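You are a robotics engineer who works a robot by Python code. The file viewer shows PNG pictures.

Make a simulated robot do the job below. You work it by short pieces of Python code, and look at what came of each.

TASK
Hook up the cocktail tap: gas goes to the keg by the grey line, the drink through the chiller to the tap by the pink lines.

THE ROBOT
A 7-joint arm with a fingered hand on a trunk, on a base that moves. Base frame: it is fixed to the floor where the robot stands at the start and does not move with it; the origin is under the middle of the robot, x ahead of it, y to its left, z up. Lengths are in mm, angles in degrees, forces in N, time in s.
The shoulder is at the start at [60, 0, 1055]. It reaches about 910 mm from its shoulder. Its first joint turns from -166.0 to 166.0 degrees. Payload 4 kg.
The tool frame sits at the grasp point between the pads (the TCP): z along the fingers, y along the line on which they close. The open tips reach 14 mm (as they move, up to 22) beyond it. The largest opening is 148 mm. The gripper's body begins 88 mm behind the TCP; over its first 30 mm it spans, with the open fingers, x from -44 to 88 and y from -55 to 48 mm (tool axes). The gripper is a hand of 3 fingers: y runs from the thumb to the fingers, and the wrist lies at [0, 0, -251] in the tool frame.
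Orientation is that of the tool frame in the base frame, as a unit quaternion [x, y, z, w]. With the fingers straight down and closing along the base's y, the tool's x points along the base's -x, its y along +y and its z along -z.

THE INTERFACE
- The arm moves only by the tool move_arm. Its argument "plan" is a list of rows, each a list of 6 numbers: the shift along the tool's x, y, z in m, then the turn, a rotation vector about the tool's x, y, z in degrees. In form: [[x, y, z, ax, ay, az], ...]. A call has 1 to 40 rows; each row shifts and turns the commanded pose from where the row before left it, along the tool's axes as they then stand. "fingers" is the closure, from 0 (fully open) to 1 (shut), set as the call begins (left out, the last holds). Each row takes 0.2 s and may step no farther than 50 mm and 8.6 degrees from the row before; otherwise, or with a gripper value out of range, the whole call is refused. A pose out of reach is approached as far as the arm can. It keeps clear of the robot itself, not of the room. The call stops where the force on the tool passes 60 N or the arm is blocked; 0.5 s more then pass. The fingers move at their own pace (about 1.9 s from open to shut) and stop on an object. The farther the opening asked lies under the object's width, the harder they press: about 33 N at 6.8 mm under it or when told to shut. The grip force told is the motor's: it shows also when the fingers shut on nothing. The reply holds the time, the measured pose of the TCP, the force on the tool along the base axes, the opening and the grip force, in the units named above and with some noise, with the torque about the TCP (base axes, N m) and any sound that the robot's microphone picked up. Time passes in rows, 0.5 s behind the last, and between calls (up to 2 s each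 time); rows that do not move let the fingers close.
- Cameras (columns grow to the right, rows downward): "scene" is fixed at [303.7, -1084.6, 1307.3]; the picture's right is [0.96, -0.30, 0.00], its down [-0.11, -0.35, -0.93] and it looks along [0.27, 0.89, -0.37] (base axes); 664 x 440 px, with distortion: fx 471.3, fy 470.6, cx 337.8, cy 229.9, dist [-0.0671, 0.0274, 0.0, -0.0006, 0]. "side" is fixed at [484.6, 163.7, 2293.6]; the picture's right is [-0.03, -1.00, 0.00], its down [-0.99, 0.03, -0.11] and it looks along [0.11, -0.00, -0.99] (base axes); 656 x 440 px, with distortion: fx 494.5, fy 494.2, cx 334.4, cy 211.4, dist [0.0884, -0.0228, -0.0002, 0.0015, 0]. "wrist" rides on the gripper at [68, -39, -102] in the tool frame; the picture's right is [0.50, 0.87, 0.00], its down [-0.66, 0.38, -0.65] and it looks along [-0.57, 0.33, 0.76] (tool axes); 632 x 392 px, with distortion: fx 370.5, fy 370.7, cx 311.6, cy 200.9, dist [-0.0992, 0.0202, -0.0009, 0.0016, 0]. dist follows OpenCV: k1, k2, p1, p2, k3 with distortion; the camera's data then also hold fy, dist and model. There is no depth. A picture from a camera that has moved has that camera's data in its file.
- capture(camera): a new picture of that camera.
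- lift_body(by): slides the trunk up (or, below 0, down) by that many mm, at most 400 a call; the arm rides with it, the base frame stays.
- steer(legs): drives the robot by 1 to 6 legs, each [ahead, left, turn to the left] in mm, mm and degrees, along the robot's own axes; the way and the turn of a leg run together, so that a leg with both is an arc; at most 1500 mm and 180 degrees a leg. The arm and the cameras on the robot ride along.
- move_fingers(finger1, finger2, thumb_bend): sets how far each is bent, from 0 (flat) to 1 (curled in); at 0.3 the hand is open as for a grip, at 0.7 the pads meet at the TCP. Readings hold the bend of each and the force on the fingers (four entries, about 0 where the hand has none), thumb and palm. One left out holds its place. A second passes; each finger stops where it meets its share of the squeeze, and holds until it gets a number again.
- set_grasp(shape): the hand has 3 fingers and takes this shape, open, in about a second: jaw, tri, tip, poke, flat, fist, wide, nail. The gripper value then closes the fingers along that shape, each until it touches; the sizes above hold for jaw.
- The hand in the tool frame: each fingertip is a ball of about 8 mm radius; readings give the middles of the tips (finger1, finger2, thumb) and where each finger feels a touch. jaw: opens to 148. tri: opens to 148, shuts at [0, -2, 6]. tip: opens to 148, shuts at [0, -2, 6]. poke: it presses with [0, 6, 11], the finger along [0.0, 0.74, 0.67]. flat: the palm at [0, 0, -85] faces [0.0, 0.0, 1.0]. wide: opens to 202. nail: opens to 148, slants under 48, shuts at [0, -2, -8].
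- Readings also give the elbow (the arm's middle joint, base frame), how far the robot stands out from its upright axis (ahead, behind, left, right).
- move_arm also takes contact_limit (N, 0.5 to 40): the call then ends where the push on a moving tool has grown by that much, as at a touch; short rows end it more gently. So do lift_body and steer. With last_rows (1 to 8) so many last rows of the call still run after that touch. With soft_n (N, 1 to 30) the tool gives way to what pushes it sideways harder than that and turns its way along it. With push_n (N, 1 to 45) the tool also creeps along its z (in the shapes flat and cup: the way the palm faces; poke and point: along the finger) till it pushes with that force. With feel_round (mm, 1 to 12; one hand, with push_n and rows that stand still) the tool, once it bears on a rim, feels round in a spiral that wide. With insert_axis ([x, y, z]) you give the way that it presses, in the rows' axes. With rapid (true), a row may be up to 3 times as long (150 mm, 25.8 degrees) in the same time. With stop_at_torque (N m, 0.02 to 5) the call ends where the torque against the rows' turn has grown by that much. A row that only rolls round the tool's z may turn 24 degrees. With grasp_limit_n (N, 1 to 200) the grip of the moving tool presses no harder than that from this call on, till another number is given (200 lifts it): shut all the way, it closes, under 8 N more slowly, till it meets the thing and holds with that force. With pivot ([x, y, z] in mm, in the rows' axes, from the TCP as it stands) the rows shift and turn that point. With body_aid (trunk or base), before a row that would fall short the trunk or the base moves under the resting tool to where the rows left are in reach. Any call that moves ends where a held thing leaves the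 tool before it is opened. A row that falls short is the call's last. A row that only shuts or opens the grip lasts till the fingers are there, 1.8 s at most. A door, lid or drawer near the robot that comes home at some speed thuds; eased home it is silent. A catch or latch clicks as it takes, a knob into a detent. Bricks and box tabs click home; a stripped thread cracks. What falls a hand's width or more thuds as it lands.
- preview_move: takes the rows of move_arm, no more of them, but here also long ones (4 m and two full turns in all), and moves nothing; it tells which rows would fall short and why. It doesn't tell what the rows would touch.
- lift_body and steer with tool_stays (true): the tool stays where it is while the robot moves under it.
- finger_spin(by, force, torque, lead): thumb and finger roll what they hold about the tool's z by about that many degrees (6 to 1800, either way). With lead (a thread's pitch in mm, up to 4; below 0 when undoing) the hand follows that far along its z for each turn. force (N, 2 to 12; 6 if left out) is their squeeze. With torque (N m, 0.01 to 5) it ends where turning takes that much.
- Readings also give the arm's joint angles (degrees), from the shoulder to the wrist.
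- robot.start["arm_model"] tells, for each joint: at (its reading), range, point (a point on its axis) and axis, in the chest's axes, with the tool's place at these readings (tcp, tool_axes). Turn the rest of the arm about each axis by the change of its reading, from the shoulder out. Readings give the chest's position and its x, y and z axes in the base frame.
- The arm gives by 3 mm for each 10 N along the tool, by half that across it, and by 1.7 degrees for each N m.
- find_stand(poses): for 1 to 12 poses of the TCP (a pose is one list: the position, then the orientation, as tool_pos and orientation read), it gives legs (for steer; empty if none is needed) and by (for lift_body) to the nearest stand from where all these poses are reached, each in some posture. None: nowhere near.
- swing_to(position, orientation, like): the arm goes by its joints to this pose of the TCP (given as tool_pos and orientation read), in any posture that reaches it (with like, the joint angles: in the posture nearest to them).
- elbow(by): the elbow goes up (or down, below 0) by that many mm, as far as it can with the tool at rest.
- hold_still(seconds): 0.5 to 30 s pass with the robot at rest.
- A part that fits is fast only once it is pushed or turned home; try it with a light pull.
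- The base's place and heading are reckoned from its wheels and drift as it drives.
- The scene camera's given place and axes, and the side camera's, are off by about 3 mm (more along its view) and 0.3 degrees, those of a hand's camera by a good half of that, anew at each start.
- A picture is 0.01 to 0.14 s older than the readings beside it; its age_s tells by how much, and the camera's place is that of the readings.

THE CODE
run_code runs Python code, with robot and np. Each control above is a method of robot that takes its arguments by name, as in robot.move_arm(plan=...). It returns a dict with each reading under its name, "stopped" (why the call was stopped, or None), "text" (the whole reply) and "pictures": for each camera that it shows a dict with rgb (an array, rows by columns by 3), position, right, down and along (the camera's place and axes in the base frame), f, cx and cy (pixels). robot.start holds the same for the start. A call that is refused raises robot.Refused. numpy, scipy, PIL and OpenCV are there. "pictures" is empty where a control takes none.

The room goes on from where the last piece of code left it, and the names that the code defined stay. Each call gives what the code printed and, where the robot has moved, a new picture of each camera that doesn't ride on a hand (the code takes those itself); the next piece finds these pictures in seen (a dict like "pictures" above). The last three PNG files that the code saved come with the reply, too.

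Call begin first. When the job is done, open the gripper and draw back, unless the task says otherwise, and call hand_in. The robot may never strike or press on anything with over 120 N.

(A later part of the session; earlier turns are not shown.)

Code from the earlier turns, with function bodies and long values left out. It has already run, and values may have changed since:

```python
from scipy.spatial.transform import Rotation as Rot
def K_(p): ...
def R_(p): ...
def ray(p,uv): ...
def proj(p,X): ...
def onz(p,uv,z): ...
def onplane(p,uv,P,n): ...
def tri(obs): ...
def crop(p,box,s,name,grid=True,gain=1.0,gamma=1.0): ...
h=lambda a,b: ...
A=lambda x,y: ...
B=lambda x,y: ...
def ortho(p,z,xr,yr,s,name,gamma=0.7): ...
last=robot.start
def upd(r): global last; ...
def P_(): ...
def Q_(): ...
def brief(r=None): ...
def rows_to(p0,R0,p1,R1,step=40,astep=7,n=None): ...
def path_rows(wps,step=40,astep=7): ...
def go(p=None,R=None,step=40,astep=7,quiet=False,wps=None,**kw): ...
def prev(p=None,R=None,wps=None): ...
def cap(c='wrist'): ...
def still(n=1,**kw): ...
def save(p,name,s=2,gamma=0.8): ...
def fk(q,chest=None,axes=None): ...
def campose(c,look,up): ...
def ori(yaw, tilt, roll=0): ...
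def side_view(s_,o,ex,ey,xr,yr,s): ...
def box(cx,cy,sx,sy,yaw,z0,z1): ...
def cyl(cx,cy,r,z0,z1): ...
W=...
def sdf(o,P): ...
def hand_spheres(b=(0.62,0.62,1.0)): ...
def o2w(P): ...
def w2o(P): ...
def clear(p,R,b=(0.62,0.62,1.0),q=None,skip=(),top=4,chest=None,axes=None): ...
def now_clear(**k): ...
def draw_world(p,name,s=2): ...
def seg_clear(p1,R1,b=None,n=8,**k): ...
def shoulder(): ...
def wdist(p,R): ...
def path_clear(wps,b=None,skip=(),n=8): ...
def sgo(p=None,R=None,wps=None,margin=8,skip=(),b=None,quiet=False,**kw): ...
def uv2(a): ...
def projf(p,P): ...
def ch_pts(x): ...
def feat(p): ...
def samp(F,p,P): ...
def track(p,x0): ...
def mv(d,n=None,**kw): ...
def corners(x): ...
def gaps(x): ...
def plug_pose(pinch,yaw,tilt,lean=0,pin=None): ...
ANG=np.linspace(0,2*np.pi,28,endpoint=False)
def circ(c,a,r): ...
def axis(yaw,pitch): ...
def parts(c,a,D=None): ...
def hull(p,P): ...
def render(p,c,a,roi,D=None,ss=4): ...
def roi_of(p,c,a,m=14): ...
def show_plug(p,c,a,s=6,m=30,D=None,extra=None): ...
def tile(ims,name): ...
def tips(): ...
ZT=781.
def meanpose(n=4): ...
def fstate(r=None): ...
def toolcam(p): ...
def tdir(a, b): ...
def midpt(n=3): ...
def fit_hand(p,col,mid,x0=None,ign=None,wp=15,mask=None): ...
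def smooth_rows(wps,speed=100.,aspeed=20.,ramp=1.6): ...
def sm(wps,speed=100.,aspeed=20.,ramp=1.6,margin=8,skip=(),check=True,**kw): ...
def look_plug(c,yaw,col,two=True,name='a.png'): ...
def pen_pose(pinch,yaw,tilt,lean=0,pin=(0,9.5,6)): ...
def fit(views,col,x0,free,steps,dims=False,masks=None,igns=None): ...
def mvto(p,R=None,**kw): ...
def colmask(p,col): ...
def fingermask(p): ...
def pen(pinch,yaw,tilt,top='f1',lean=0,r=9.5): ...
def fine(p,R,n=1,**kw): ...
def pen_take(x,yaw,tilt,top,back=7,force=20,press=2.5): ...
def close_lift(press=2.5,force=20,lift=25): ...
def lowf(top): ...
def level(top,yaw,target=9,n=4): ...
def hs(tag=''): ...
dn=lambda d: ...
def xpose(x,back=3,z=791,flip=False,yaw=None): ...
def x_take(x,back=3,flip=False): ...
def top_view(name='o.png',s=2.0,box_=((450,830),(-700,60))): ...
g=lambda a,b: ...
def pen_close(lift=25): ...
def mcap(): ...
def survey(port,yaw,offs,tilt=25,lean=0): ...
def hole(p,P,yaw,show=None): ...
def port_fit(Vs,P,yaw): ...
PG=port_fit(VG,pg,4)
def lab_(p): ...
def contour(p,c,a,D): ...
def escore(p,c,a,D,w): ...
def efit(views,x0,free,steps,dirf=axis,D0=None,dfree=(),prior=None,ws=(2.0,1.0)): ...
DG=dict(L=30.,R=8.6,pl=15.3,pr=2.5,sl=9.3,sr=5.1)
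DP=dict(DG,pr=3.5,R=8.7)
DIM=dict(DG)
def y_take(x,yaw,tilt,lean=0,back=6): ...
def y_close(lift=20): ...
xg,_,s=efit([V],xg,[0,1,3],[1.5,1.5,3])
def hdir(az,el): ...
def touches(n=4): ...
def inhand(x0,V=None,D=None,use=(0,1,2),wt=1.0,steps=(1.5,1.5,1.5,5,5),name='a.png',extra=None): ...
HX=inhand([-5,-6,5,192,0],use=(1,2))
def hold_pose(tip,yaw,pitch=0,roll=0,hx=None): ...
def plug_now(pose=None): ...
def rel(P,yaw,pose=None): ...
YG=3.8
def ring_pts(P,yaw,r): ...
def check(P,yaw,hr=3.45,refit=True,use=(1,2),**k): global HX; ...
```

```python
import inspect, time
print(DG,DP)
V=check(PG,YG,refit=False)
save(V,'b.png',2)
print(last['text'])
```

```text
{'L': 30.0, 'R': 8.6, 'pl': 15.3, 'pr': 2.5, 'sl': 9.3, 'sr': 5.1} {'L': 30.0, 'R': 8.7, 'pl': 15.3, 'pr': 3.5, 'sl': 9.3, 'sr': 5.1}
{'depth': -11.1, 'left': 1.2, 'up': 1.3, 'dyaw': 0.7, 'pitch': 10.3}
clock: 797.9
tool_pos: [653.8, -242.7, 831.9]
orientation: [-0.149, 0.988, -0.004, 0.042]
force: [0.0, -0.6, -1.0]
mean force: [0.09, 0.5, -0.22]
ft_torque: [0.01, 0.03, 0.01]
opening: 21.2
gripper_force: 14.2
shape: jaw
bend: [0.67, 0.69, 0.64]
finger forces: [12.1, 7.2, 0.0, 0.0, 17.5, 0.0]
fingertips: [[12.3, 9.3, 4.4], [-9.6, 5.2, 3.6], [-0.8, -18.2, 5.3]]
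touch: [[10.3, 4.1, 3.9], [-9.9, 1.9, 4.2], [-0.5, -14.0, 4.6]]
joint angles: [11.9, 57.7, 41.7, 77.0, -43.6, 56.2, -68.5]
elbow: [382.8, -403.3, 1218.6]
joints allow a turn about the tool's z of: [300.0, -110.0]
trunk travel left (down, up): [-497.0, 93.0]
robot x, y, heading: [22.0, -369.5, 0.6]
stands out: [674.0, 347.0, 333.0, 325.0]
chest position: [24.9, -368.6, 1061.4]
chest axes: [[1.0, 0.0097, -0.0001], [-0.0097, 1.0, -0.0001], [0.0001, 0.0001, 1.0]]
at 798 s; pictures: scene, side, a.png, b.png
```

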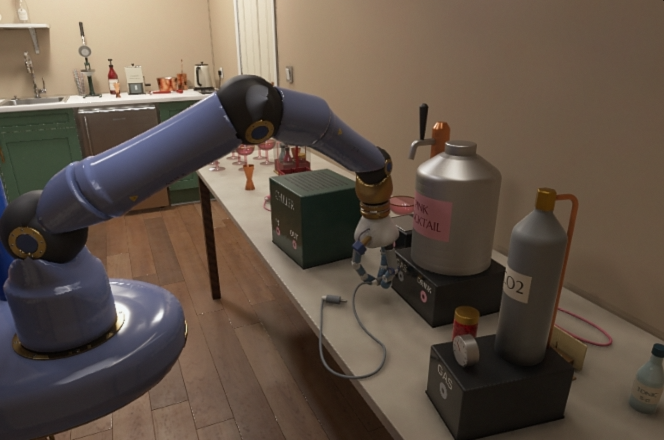

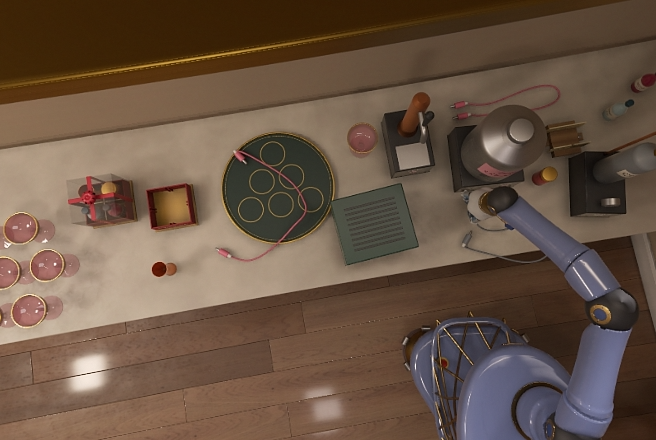

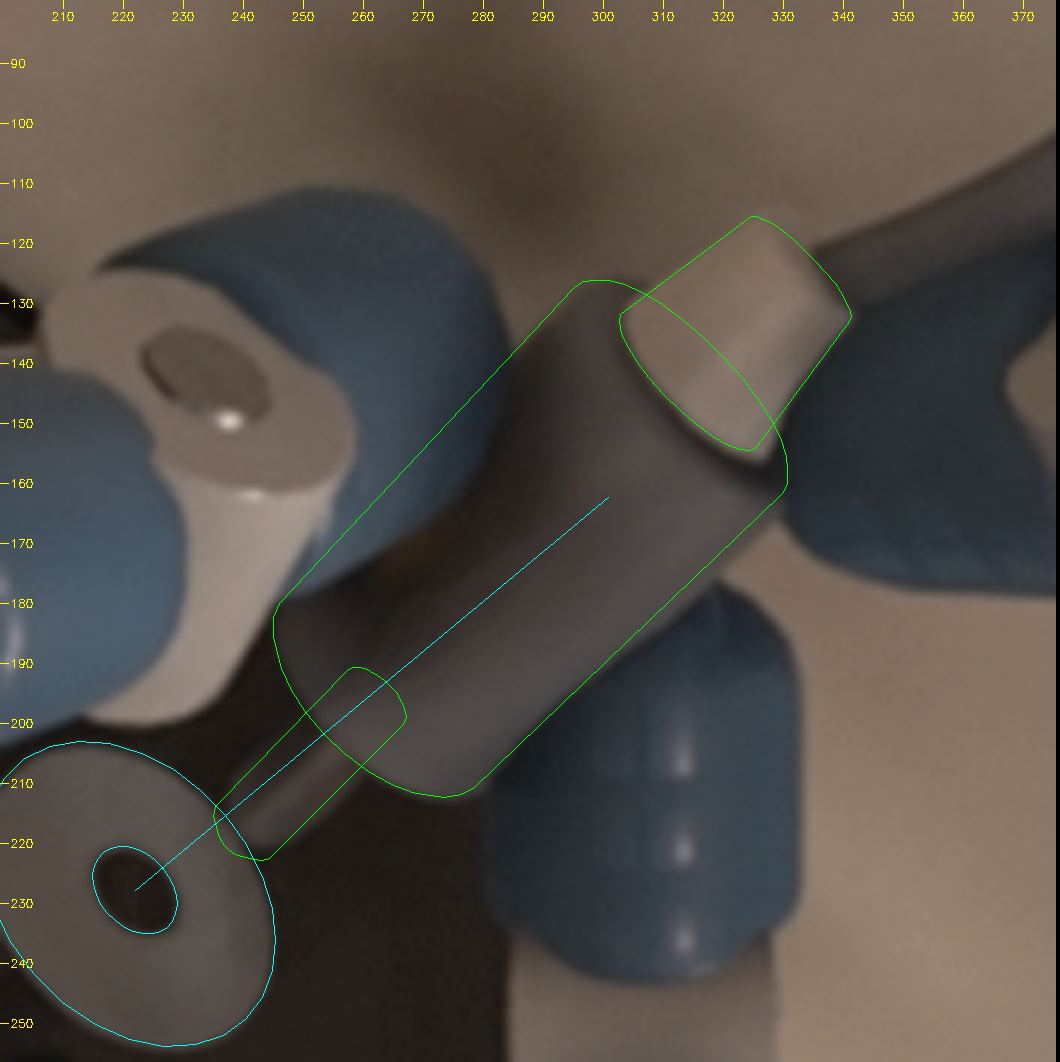

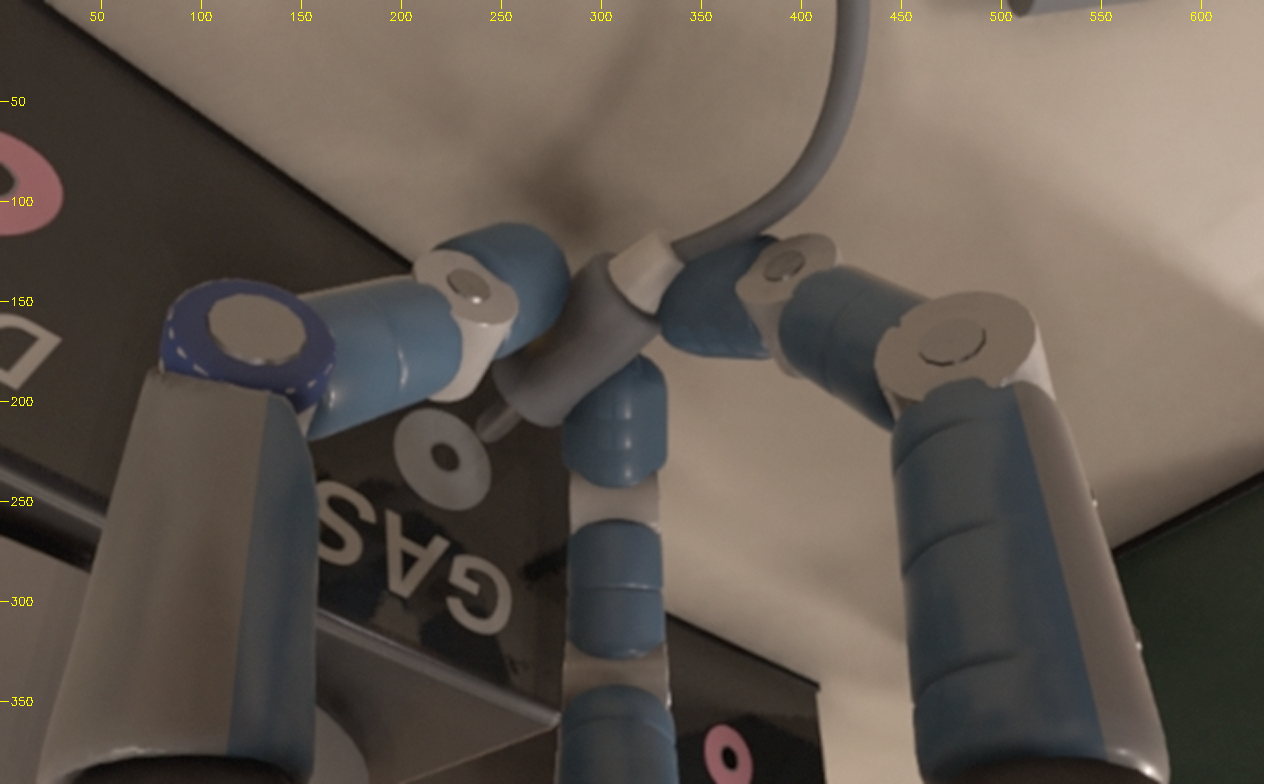

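```python
print(HX, now_clear())
def nudge(P,yaw,depth,left=0,up=0,n=None,**kw):
    pose=meanpose(3);t,_,_=plug_now(pose)
    d=P+uv2(yaw)*depth+uv2(yaw+90)*left+[0,0,up]-t
    r=mv(d,n or max(2,int(np.linalg.norm(d)/1.5)),**kw);print('nudge',d.round(1),r['stopped'],r['force']);return r
nudge(PG,YG,-3,0,0,contact_limit=4)
V=check(PG,YG,refit=False)
print(now_clear());hs()
```

```text
[ -7.1  -6.1   7.  192.7  -5.5] [(13, 'kegbase', 'f2'), (19, 'keg', 'palm'), (36, 'table', 'f1tip'), (47, 'keg2', 'palm')]
nudge [ 8.2 -0.7 -1.3] None [0.8, 0.1, -0.5]
{'depth': -1.5, 'left': -0.6, 'up': -0.5, 'dyaw': 0.6, 'pitch': 10.3}
[(3, 'kegbase', 'f2'), (9, 'keg', 'palm'), (34, 'table', 'f1tip'), (37, 'keg2', 'palm')]
 [[12.3, 9.3, 4.4], [-9.6, 5.2, 3.6], [-0.8, -18.2, 5.3]] [12.1, 7.1, 17.7] [[10.0, 4.0, 4.3], [-9.4, 1.8, 3.8], [-1.0, -13.6, 4.7]] [0.1, -0.06, -0.4] 13.6 21.2 None
at 801 s; pictures: scene, side, a.png
```

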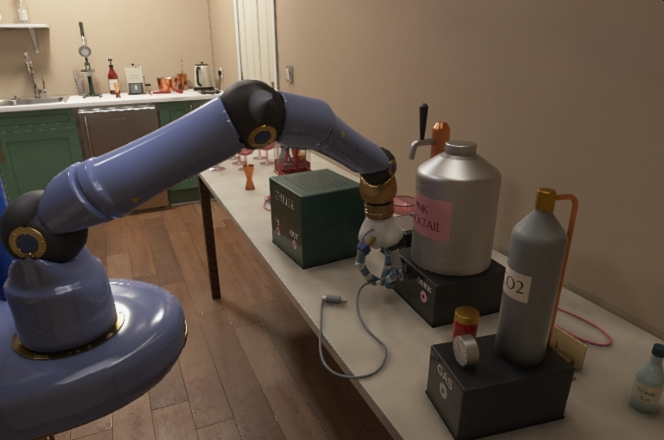

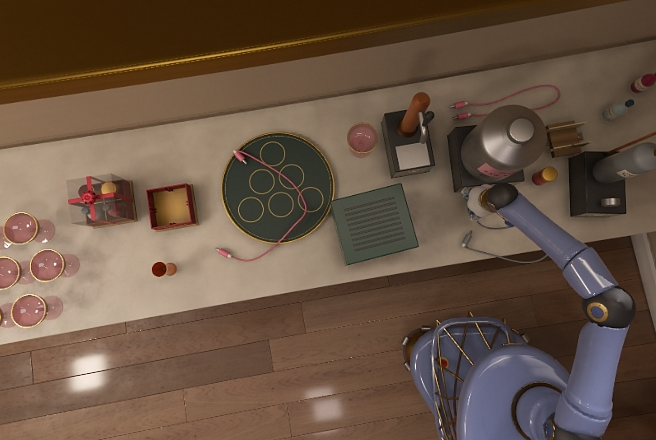

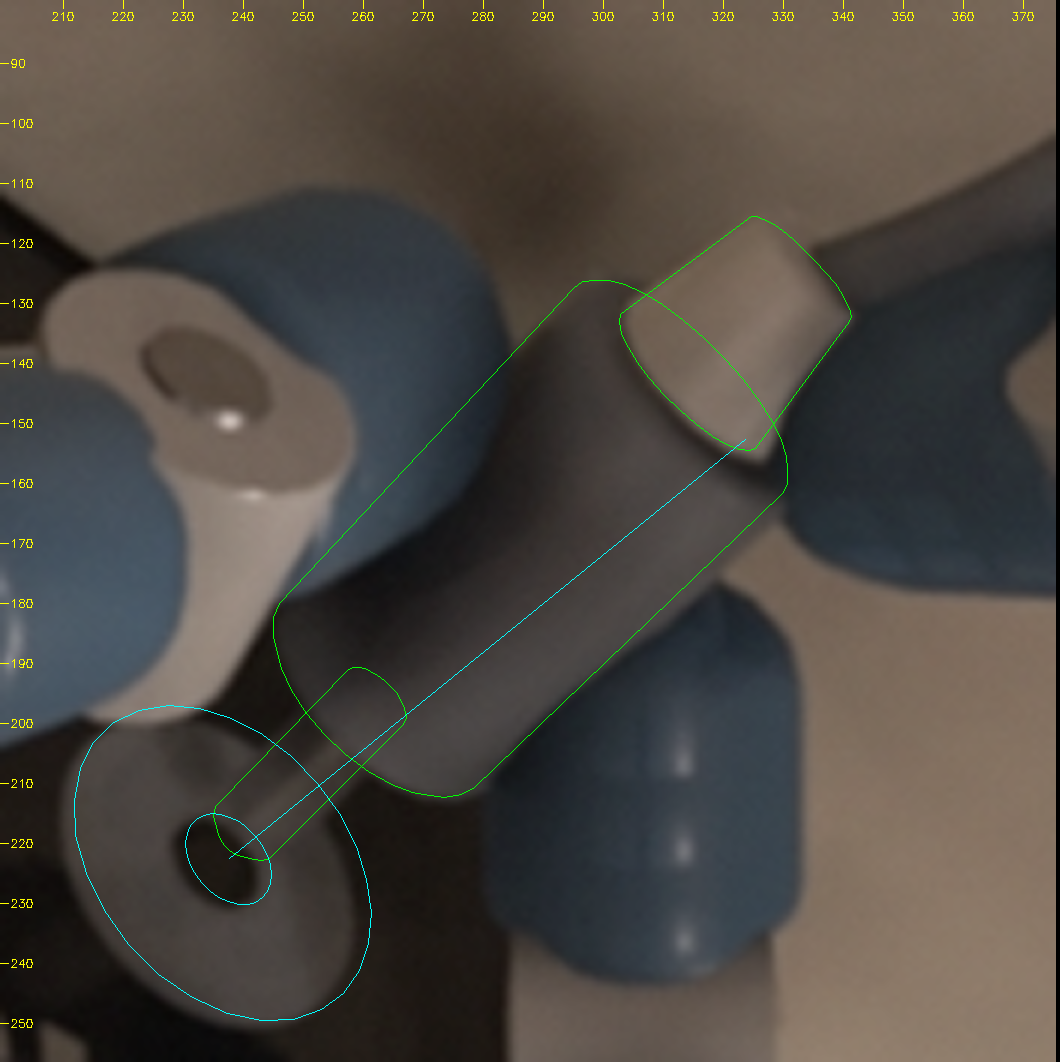

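```python
r=mv(uv2(YG)*8+[0,0,0.6],10,contact_limit=3);brief()
V=check(PG,YG,refit=False)
print(now_clear());hs()
```

```text
{'stopped': "stopped in row 7: the force on the tool changed by as much as was asked; the commanded pose now lies on the row's line, as far along as the tool got", 'tool_pos': [667.0, -243.3, 831.5], 'orientation': [-0.149, 0.988, -0.003, 0.045], 'force': [-0.9, -0.1, 0.3], 'ft_torque': [0.02, -0.03, 0.01], 'opening': 21.6, 'gripper_force': 19.8, 'joint angles': [11.1, 59.4, 41.4, 73.5, -43.5, 57.5, -70.0]}
    ['touch: [[10.6, 3.2, 4.3], [-8.9, 3.3, 3.8], [-1.3, -13.4, 4.6]]', "joints allow a turn about the tool's z of: [290.0, -110.0]", "stopped in row 7: the force on the tool changed by as much as was asked; the commanded pose now lies on the row's line, as far along as the tool got"]
{'depth': 2.0, 'left': -0.2, 'up': 1.1, 'dyaw': 0.7, 'pitch': 10.6}
[(2, 'kegbase', 'f2'), (7, 'keg', 'palm'), (35, 'keg2', 'palm'), (35, 'table', 'f1tip')]
 [[11.0, 8.4, 3.7], [-8.6, 4.8, 3.0], [-0.4, -17.7, 4.8]] [17.7, 11.1, 24.1] [[9.8, 4.5, 4.1], [-9.2, 3.1, 3.7], [-1.2, -14.1, 5.3]] [-1.36, -0.03, -0.25] 19.9 21.4 None
at 804 s; pictures: scene, side, a.png
```

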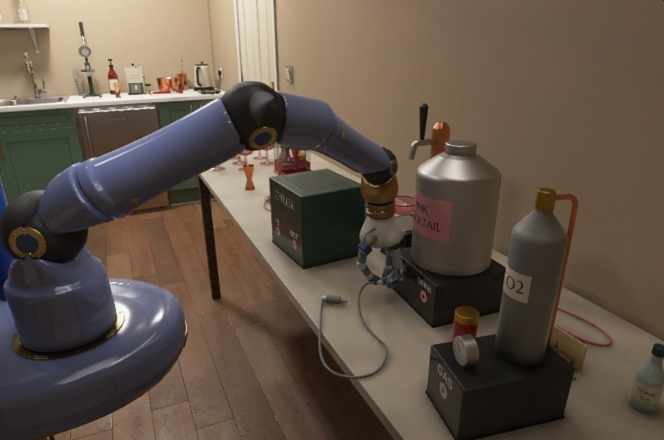

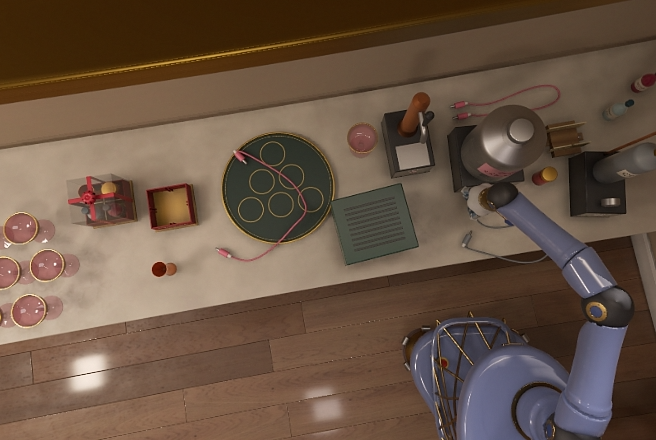

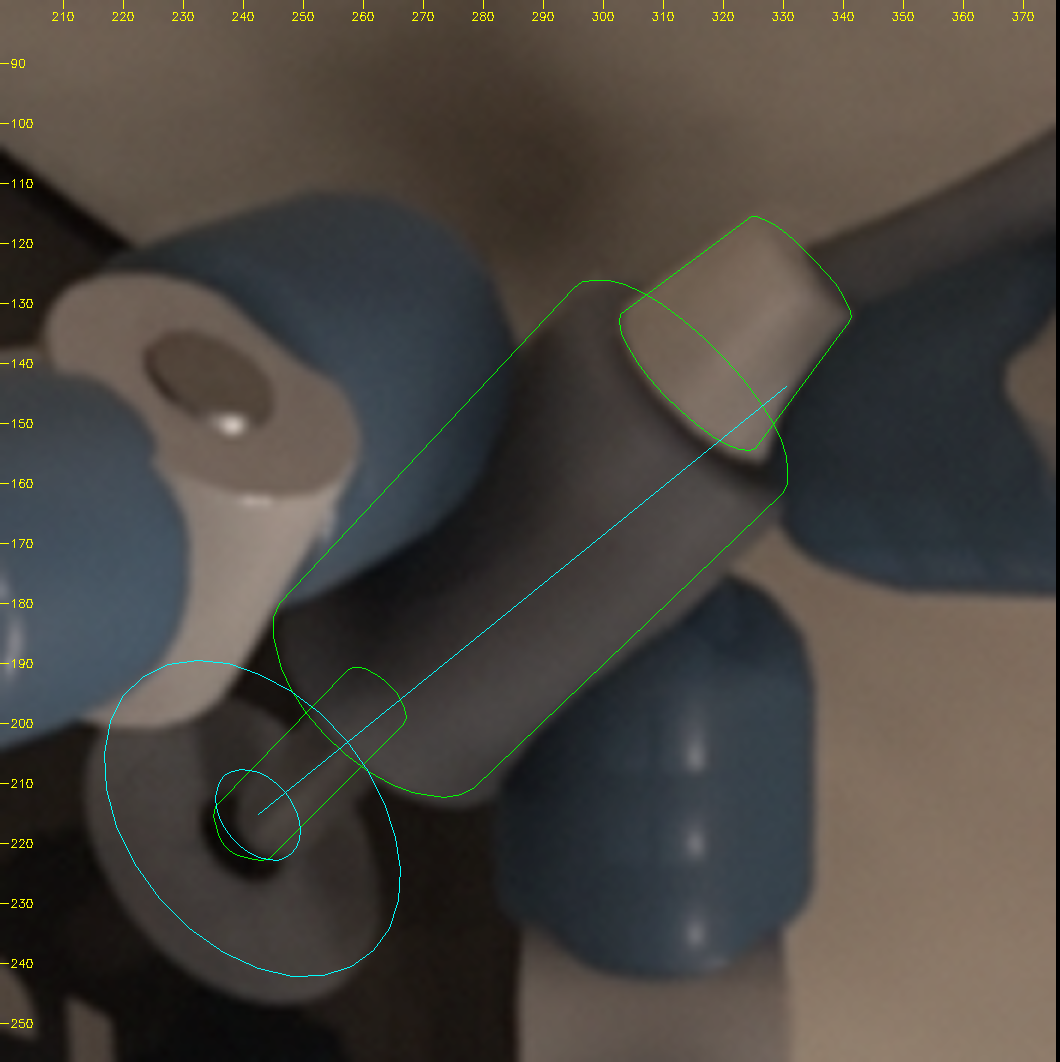

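```python
def zoom(name='a.png',box_=(205,170,295,260),s=11,n=3,gamma=0.6):
    ims=[cap()['rgb'].astype(float) for i in range(n)]
    im=np.mean(ims,0).astype(np.uint8);return crop(im,box_,s,name,gamma=gamma)
z0=zoom(None)
mv(-uv2(YG)*2,2);mv([0,0,1.5],2)
r=mv(uv2(YG)*7,9,contact_limit=3);brief()
z1=zoom(None);tile([z0,z1],'a.png')
print(rel(PG,YG,meanpose(3)),now_clear());hs()
```

```text
{'stopped': "stopped in row 6: the force on the tool changed by as much as was asked; the commanded pose now lies on the row's line, as far along as the tool got", 'tool_pos': [665.5, -242.3, 833.3], 'orientation': [-0.15, 0.988, -0.005, 0.043], 'force': [-2.2, 0.8, -0.1], 'ft_torque': [0.01, -0.09, 0.06], 'opening': 21.3, 'gripper_force': 20.5, 'joint angles': [11.1, 59.2, 41.4, 73.5, -43.3, 57.6, -70.1]}
    ['touch: [[10.3, 3.8, 4.1], [-8.9, 2.9, 3.8], [-0.9, -14.1, 5.9]]', "joints allow a turn about the tool's z of: [290.0, -110.0]", "stopped in row 6: the force on the tool changed by as much as was asked; the commanded pose now lies on the row's line, as far along as the tool got"]
{'depth': 0.5, 'left': 0.9, 'up': 2.8, 'dyaw': 0.8, 'pitch': 10.5} [(4, 'kegbase', 'f2'), (9, 'keg', 'palm'), (37, 'keg2', 'palm'), (37, 'table', 'f1tip')]
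 [[12.7, 7.5, 4.0], [-9.8, 4.5, 3.1], [-0.4, -17.7, 4.8]] [16.3, 11.5, 23.4] [[10.1, 3.6, 4.8], [-8.9, 2.7, 3.4], [-1.3, -14.4, 4.9]] [-1.38, 0.83, 0.49] 20.1 21.0 None
at 809 s; pictures: scene, side, a.png
```

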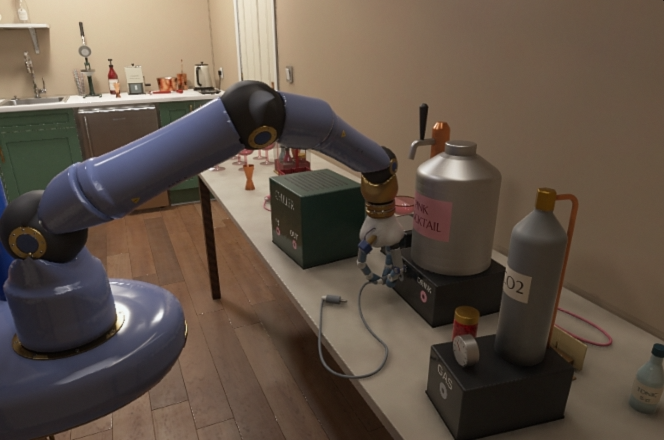

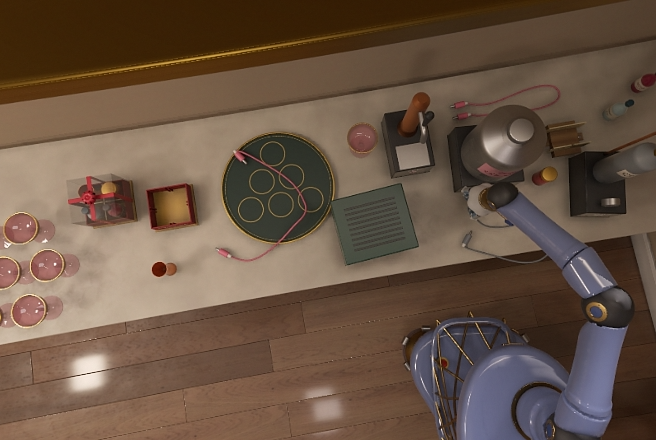

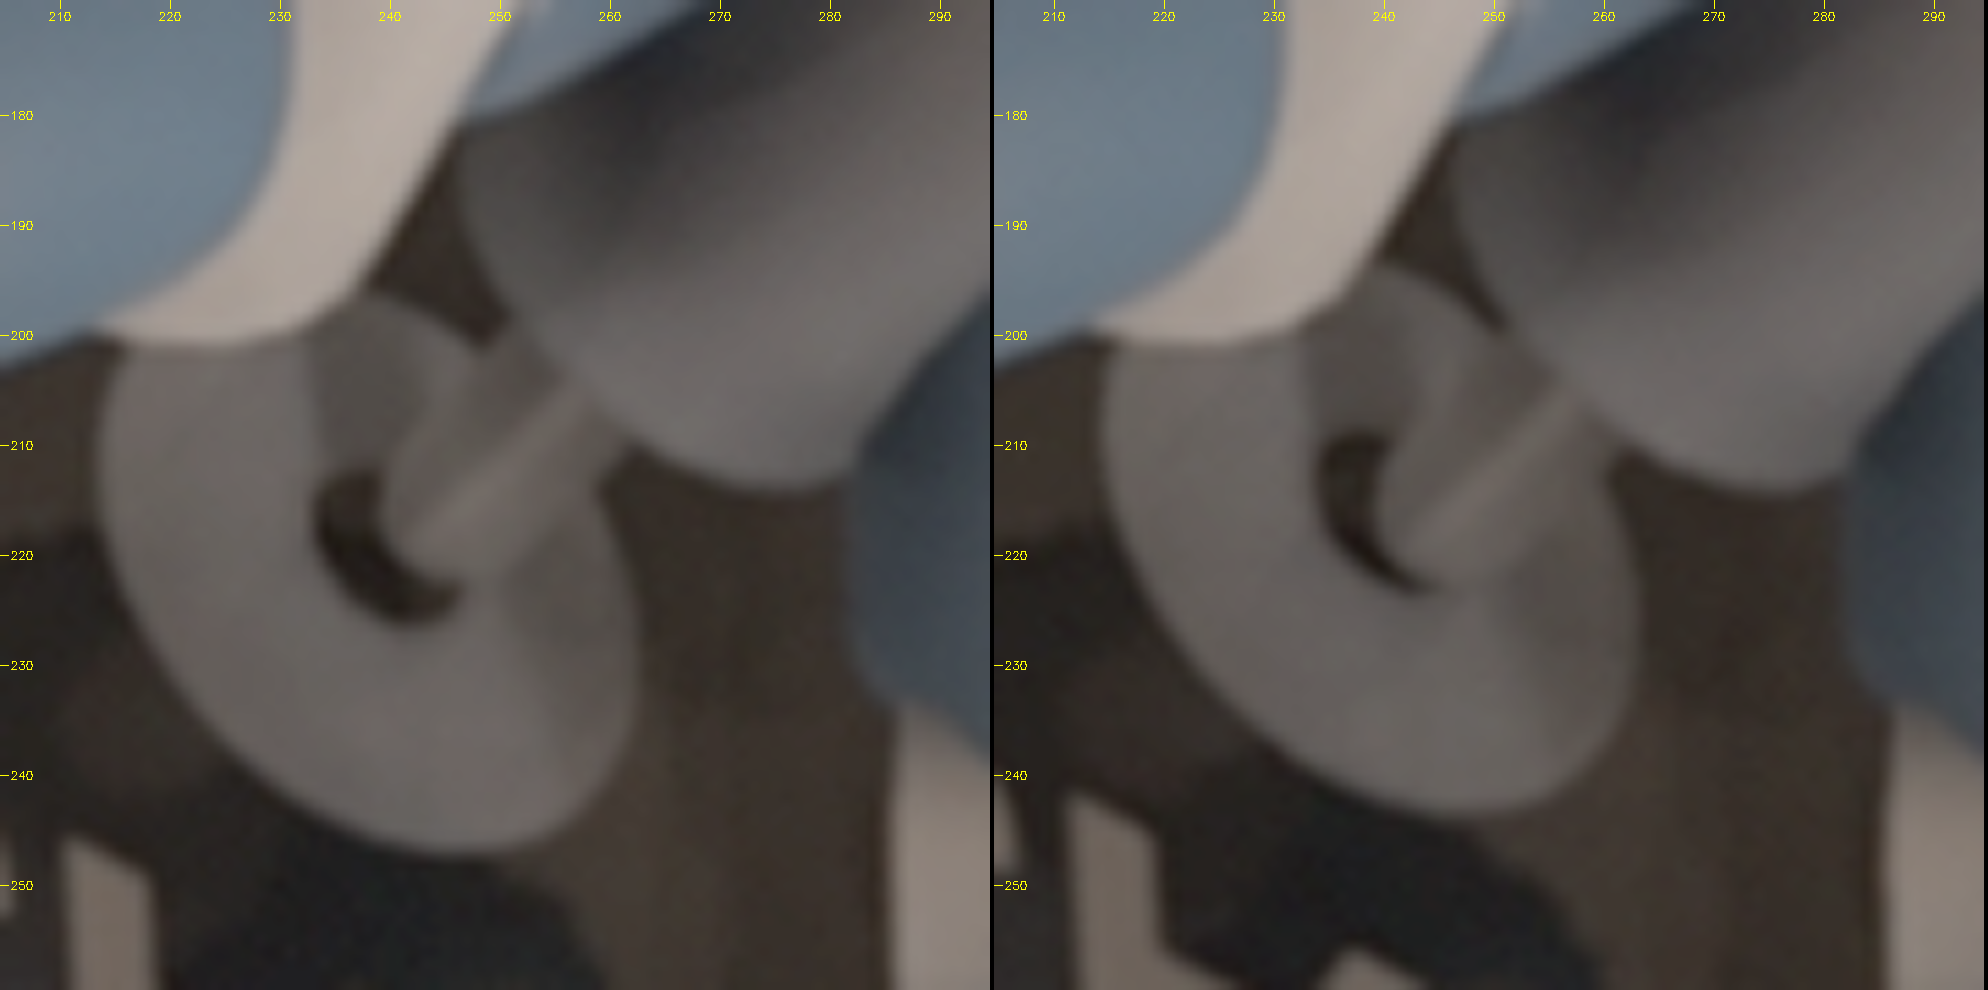

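```python
def ft(n=8):
    F=[];T=[]
    for i in range(n):
        r=still(1);F.append(r['force']);T.append(r['ft_torque'])
    return np.mean(F,0).round(2),np.mean(T,0).round(3)
V=mcap()
e=np.array([uv2(YG),uv2(YG+90),[0,0,1.]]);J=projf(V,PG+e)-projf(V,PG[None]);print('px per mm fwd,left,up',J)
print(np.linalg.solve(J[1:].T,np.array([241,216.2])-[244.4,216.4]),np.linalg.solve(J[1:].T,np.array([240.3,219.2])-[244.4,216.4]))
f1=ft(10);print(f1)
mv(-uv2(YG)*2.5,2);f0=ft(10);print(f0);print(f1[0]-f0[0],f1[1]-f0[1])
zoom();print(rel(PG,YG,meanpose(3)))
```

```text
px per mm fwd,left,up [[-1.4  1.2]
 [ 2.   1.2]
 [-0.5  1.8]]
[-1.5  0.9] [-1.4  2.6]
(array([-1.9,  0.3, -0.1]), array([-0. , -0.1,  0.1]))
(array([ 0. , -0.2, -0.2]), array([-0.,  0.,  0.]))
[-1.9  0.5  0.1] [-0.  -0.1  0.1]
{'depth': -1.5, 'left': 0.7, 'up': 2.7, 'dyaw': 0.6, 'pitch': 10.3}
at 824 s; pictures: scene, side, a.png
```

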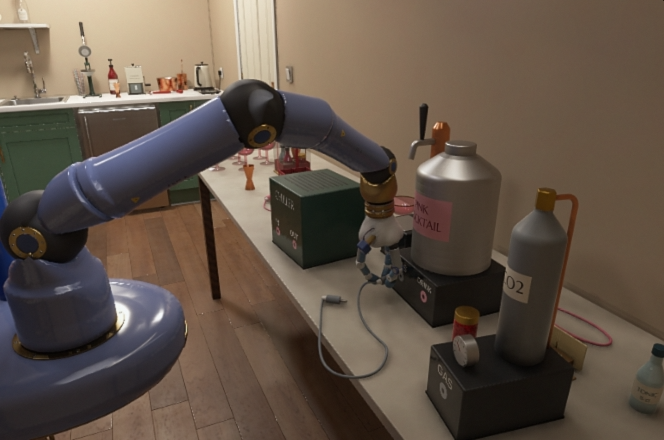

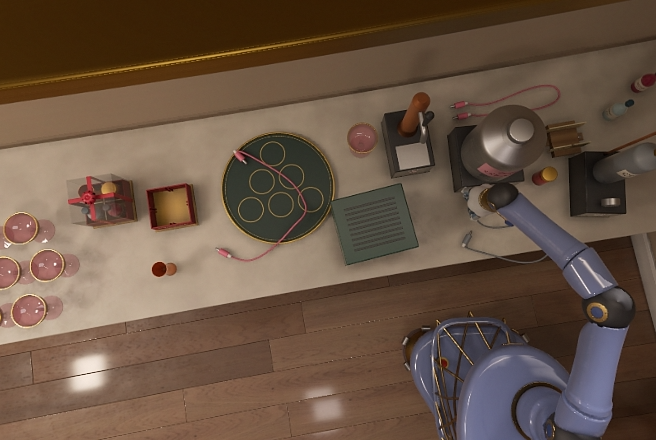

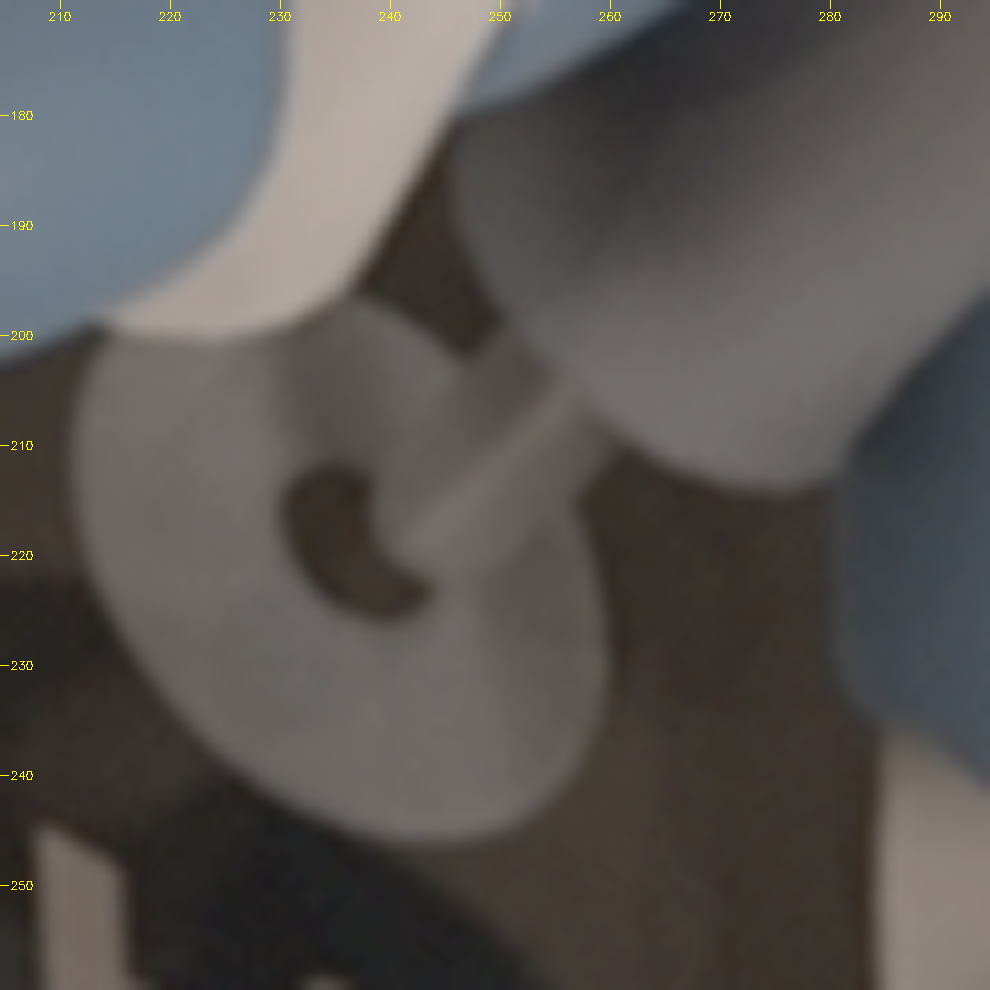

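```python
print((f1[0]-f0[0]).tolist(),(1000*(f1[1]-f0[1])).tolist())
mv(uv2(YG+90)*-1.5+[0,0,0.7],2)
r=mv(uv2(YG)*7,9,contact_limit=3);brief()
f1=ft(8);print((f1[0]-f0[0]).tolist(),(1000*(f1[1]-f0[1])).tolist())
zoom();print(rel(PG,YG,meanpose(3)),now_clear());hs()
```

```text
[-1.9000000000000001, 0.54, 0.11000000000000001] [-3.0, -89.0, 62.00000000000001]
{'stopped': "stopped in row 5: the force on the tool changed by as much as was asked; the commanded pose now lies on the row's line, as far along as the tool got", 'tool_pos': [664.5, -244.0, 833.4], 'orientation': [-0.149, 0.988, -0.004, 0.042], 'force': [-0.3, 0.4, -0.5], 'ft_torque': [0.01, -0.06, 0.02], 'opening': 20.7, 'gripper_force': 17.4, 'joint angles': [11.3, 59.1, 41.4, 73.6, -43.2, 57.6, -70.2]}
    ['touch: [[10.4, 4.1, 4.2], [-9.9, 2.7, 4.1], [-0.9, -14.1, 5.4]]', "joints allow a turn about the tool's z of: [290.0, -110.0]", "stopped in row 5: the force on the tool changed by as much as was asked; the commanded pose now lies on the row's line, as far along as the tool got"]
[-0.9400000000000001, -0.29000000000000004, -0.22] [13.999999999999998, -25.0, 12.0]
{'depth': -0.7, 'left': -1.0, 'up': 2.9, 'dyaw': 0.7, 'pitch': 10.5} [(4, 'kegbase', 'f2'), (9, 'keg', 'palm'), (37, 'keg2', 'palm'), (37, 'table', 'f1tip')]
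 [[12.7, 7.5, 4.0], [-10.0, 5.0, 2.8], [-0.7, -17.9, 6.3]] [12.3, 8.8, 18.2] [[10.4, 3.8, 3.5], [-9.6, 2.4, 4.8], [-0.7, -14.0, 5.0]] [-1.02, -0.58, -0.38] 13.8 21.2 None
at 830 s; pictures: scene, side, a.png
```

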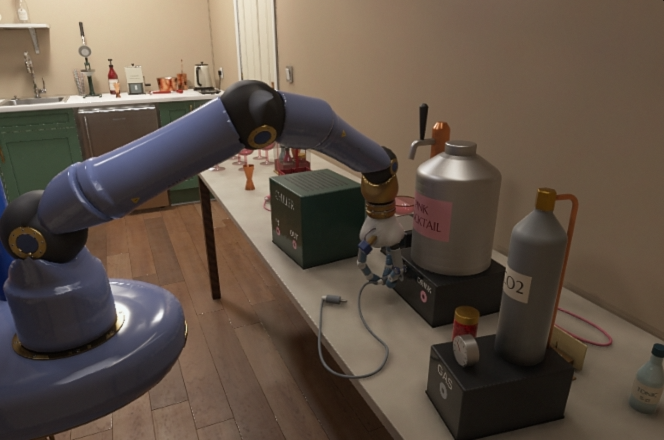

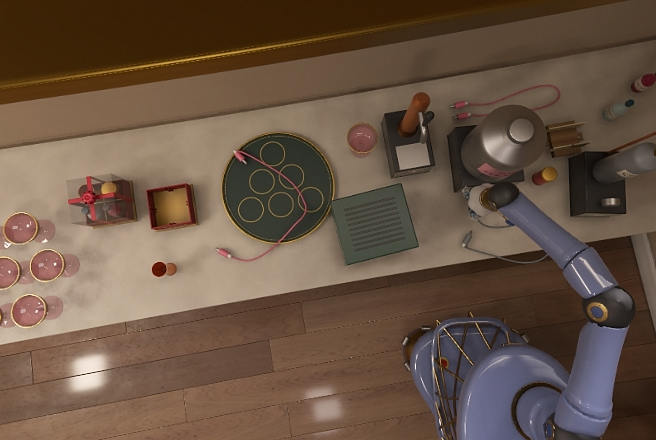

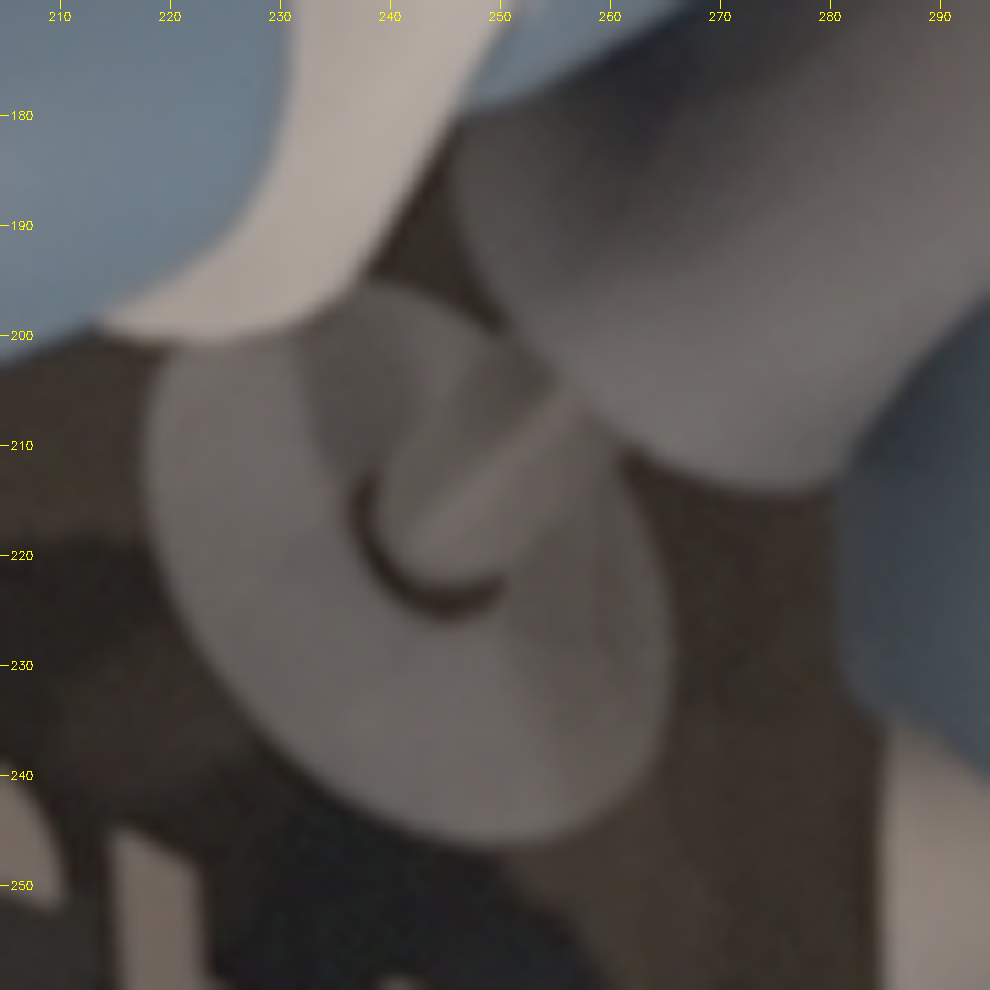

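```python
np.set_printoptions(precision=2,suppress=True)
mv(-uv2(YG)*5,3)
DIM['pl']=14.0
V=check(PG,YG,refit=True)
def turn_about(Pv,Rw,n=None,d=(0,0,0),**kw):
    # rotate the tool by world rotation Rw about world point Pv (relative move), plus shift d
    p0,R0=meanpose(2);p1=Pv+Rw.apply(p0-Pv)+np.array(d,float);R1=Rw*R0
    n=n or max(2,int(np.degrees(Rw.magnitude())/1.5),int(np.linalg.norm(p1-p0)/2))
    wps=[(Pv+(Rot.from_rotvec(Rw.as_rotvec()*t)).apply(p0-Pv)+np.array(d,float)*t,Rot.from_rotvec(Rw.as_rotvec()*t)*R0) for t in np.linspace(0,1,n+1)]
    rows=[rows_to(*a,*b,n=1)[0] for a,b in zip(wps[:-1],wps[1:])]
    r=upd(robot.move_arm(plan=rows,**kw));return r
def Rpy(yaw0,dp,dy): return Rot.from_rotvec([0,0,np.radians(dy)])*Rot.from_rotvec(uv2(yaw0-90)*np.radians(dp))
t,yw,pt=plug_now(meanpose(3));print(t,yw,pt)
r=turn_about(t,Rpy(YG,14.5-pt,YG+8-yw),contact_limit=4);print(r['stopped'])
V=check(PG,YG,refit=False);print(now_clear())
```

```text
in hand [ -7.66  -6.     6.82 190.96  -5.31] score 114.4 tip [-36.01 -11.49   4.14] touch s,r [(-18.8, 8.0), (1.2, 10.1), (-5.0, 9.6)]
{'depth': -6.4, 'left': -1.2, 'up': 3.7, 'dyaw': 2.3, 'pitch': 10.3}
[ 697.61 -246.17  833.43] 6.2 10.3
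None
{'depth': -5.5, 'left': -0.5, 'up': 2.6, 'dyaw': 8.1, 'pitch': 14.5}
[(13, 'kegbase', 'f2'), (18, 'keg', 'palm'), (33, 'table', 'f1tip'), (46, 'keg2', 'palm')]
at 836 s; pictures: scene, side, a.png
```

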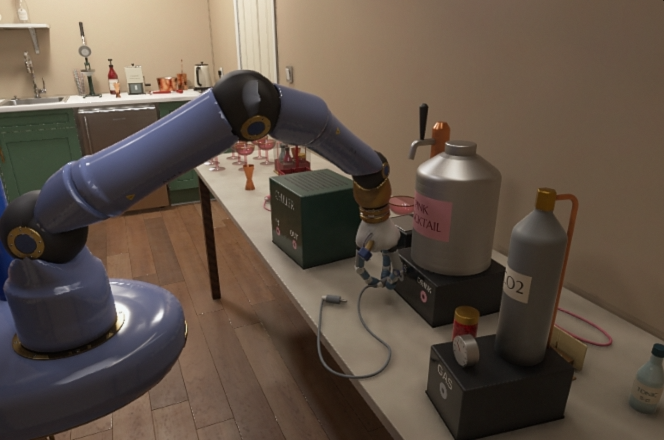

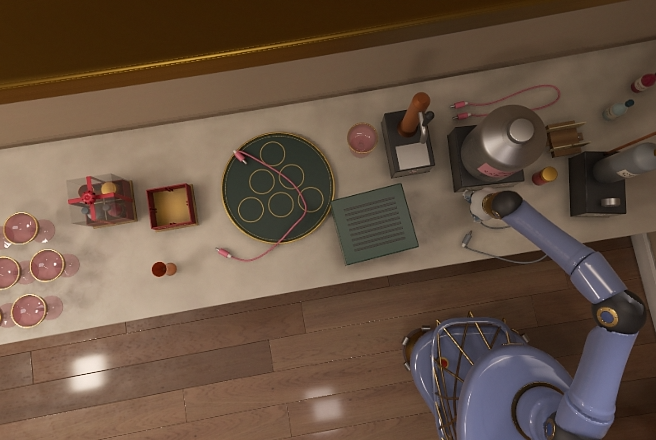

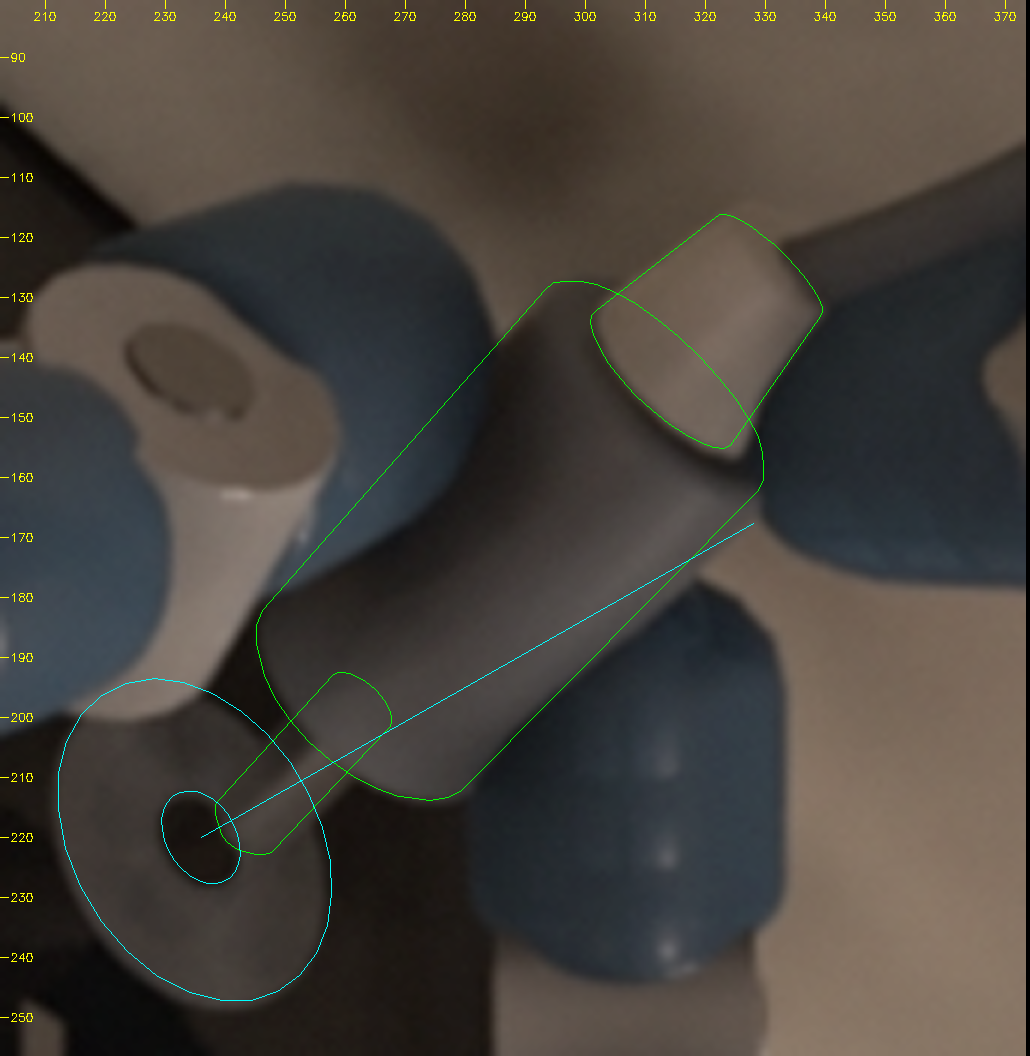

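```python
nudge(PG,YG,-2.5,0,0,contact_limit=3)
print(rel(PG,YG,meanpose(3)));z0=zoom(None);f0=ft(4)
r=mv(uv2(YG)*9,11,contact_limit=3);brief()
f1=ft(6);print((f1[0]-f0[0]),(1000*(f1[1]-f0[1])))
z1=zoom(None);tile([z0,z1],'a.png');print(rel(PG,YG,meanpose(3)),now_clear());hs()
```

```text
nudge [ 3.   0.7 -2.6] None [-0.5, -0.3, -0.9]
{'depth': -2.2, 'left': 0.6, 'up': 0.2, 'dyaw': 8.1, 'pitch': 14.5}
{'stopped': "stopped in row 11: the force on the tool changed by as much as was asked; the commanded pose now lies on the row's line, as far along as the tool got", 'tool_pos': [670.5, -247.0, 828.7], 'orientation': [-0.197, 0.977, -0.002, 0.079], 'force': [-2.0, 0.0, 0.5], 'ft_torque': [-0.02, -0.03, -0.04], 'opening': 21.9, 'gripper_force': 19.1, 'joint angles': [13.1, 58.0, 41.5, 78.0, -46.1, 51.2, -73.4]}
    ['touch: [[9.5, 5.0, 3.9], [-8.9, 2.7, 2.6], [-0.8, -13.7, 5.2]]', "joints allow a turn about the tool's z of: [300.0, -110.0]", "stopped in row 11: the force on the tool changed by as much as was asked; the commanded pose now lies on the row's line, as far along as the tool got"]
[-1.83  0.12  0.03] [-18.  -5. -10.]
{'depth': 4.4, 'left': 0.7, 'up': 0.9, 'dyaw': 8.1, 'pitch': 14.4} [(4, 'kegbase', 'f2'), (9, 'keg', 'palm'), (32, 'table', 'f1tip'), (37, 'keg2', 'palm')]
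 [[12.6, 7.9, 3.7], [-10.7, 5.4, 3.0], [-0.6, -18.2, 5.2]] [16.7, 11.1, 24.0] [[10.5, 3.3, 4.0], [-9.5, 3.2, 3.2], [-0.9, -13.8, 5.0]] [-1.82, -0.46, -0.26] 19.7 21.1 None
at 847 s; pictures: scene, side, a.png
```

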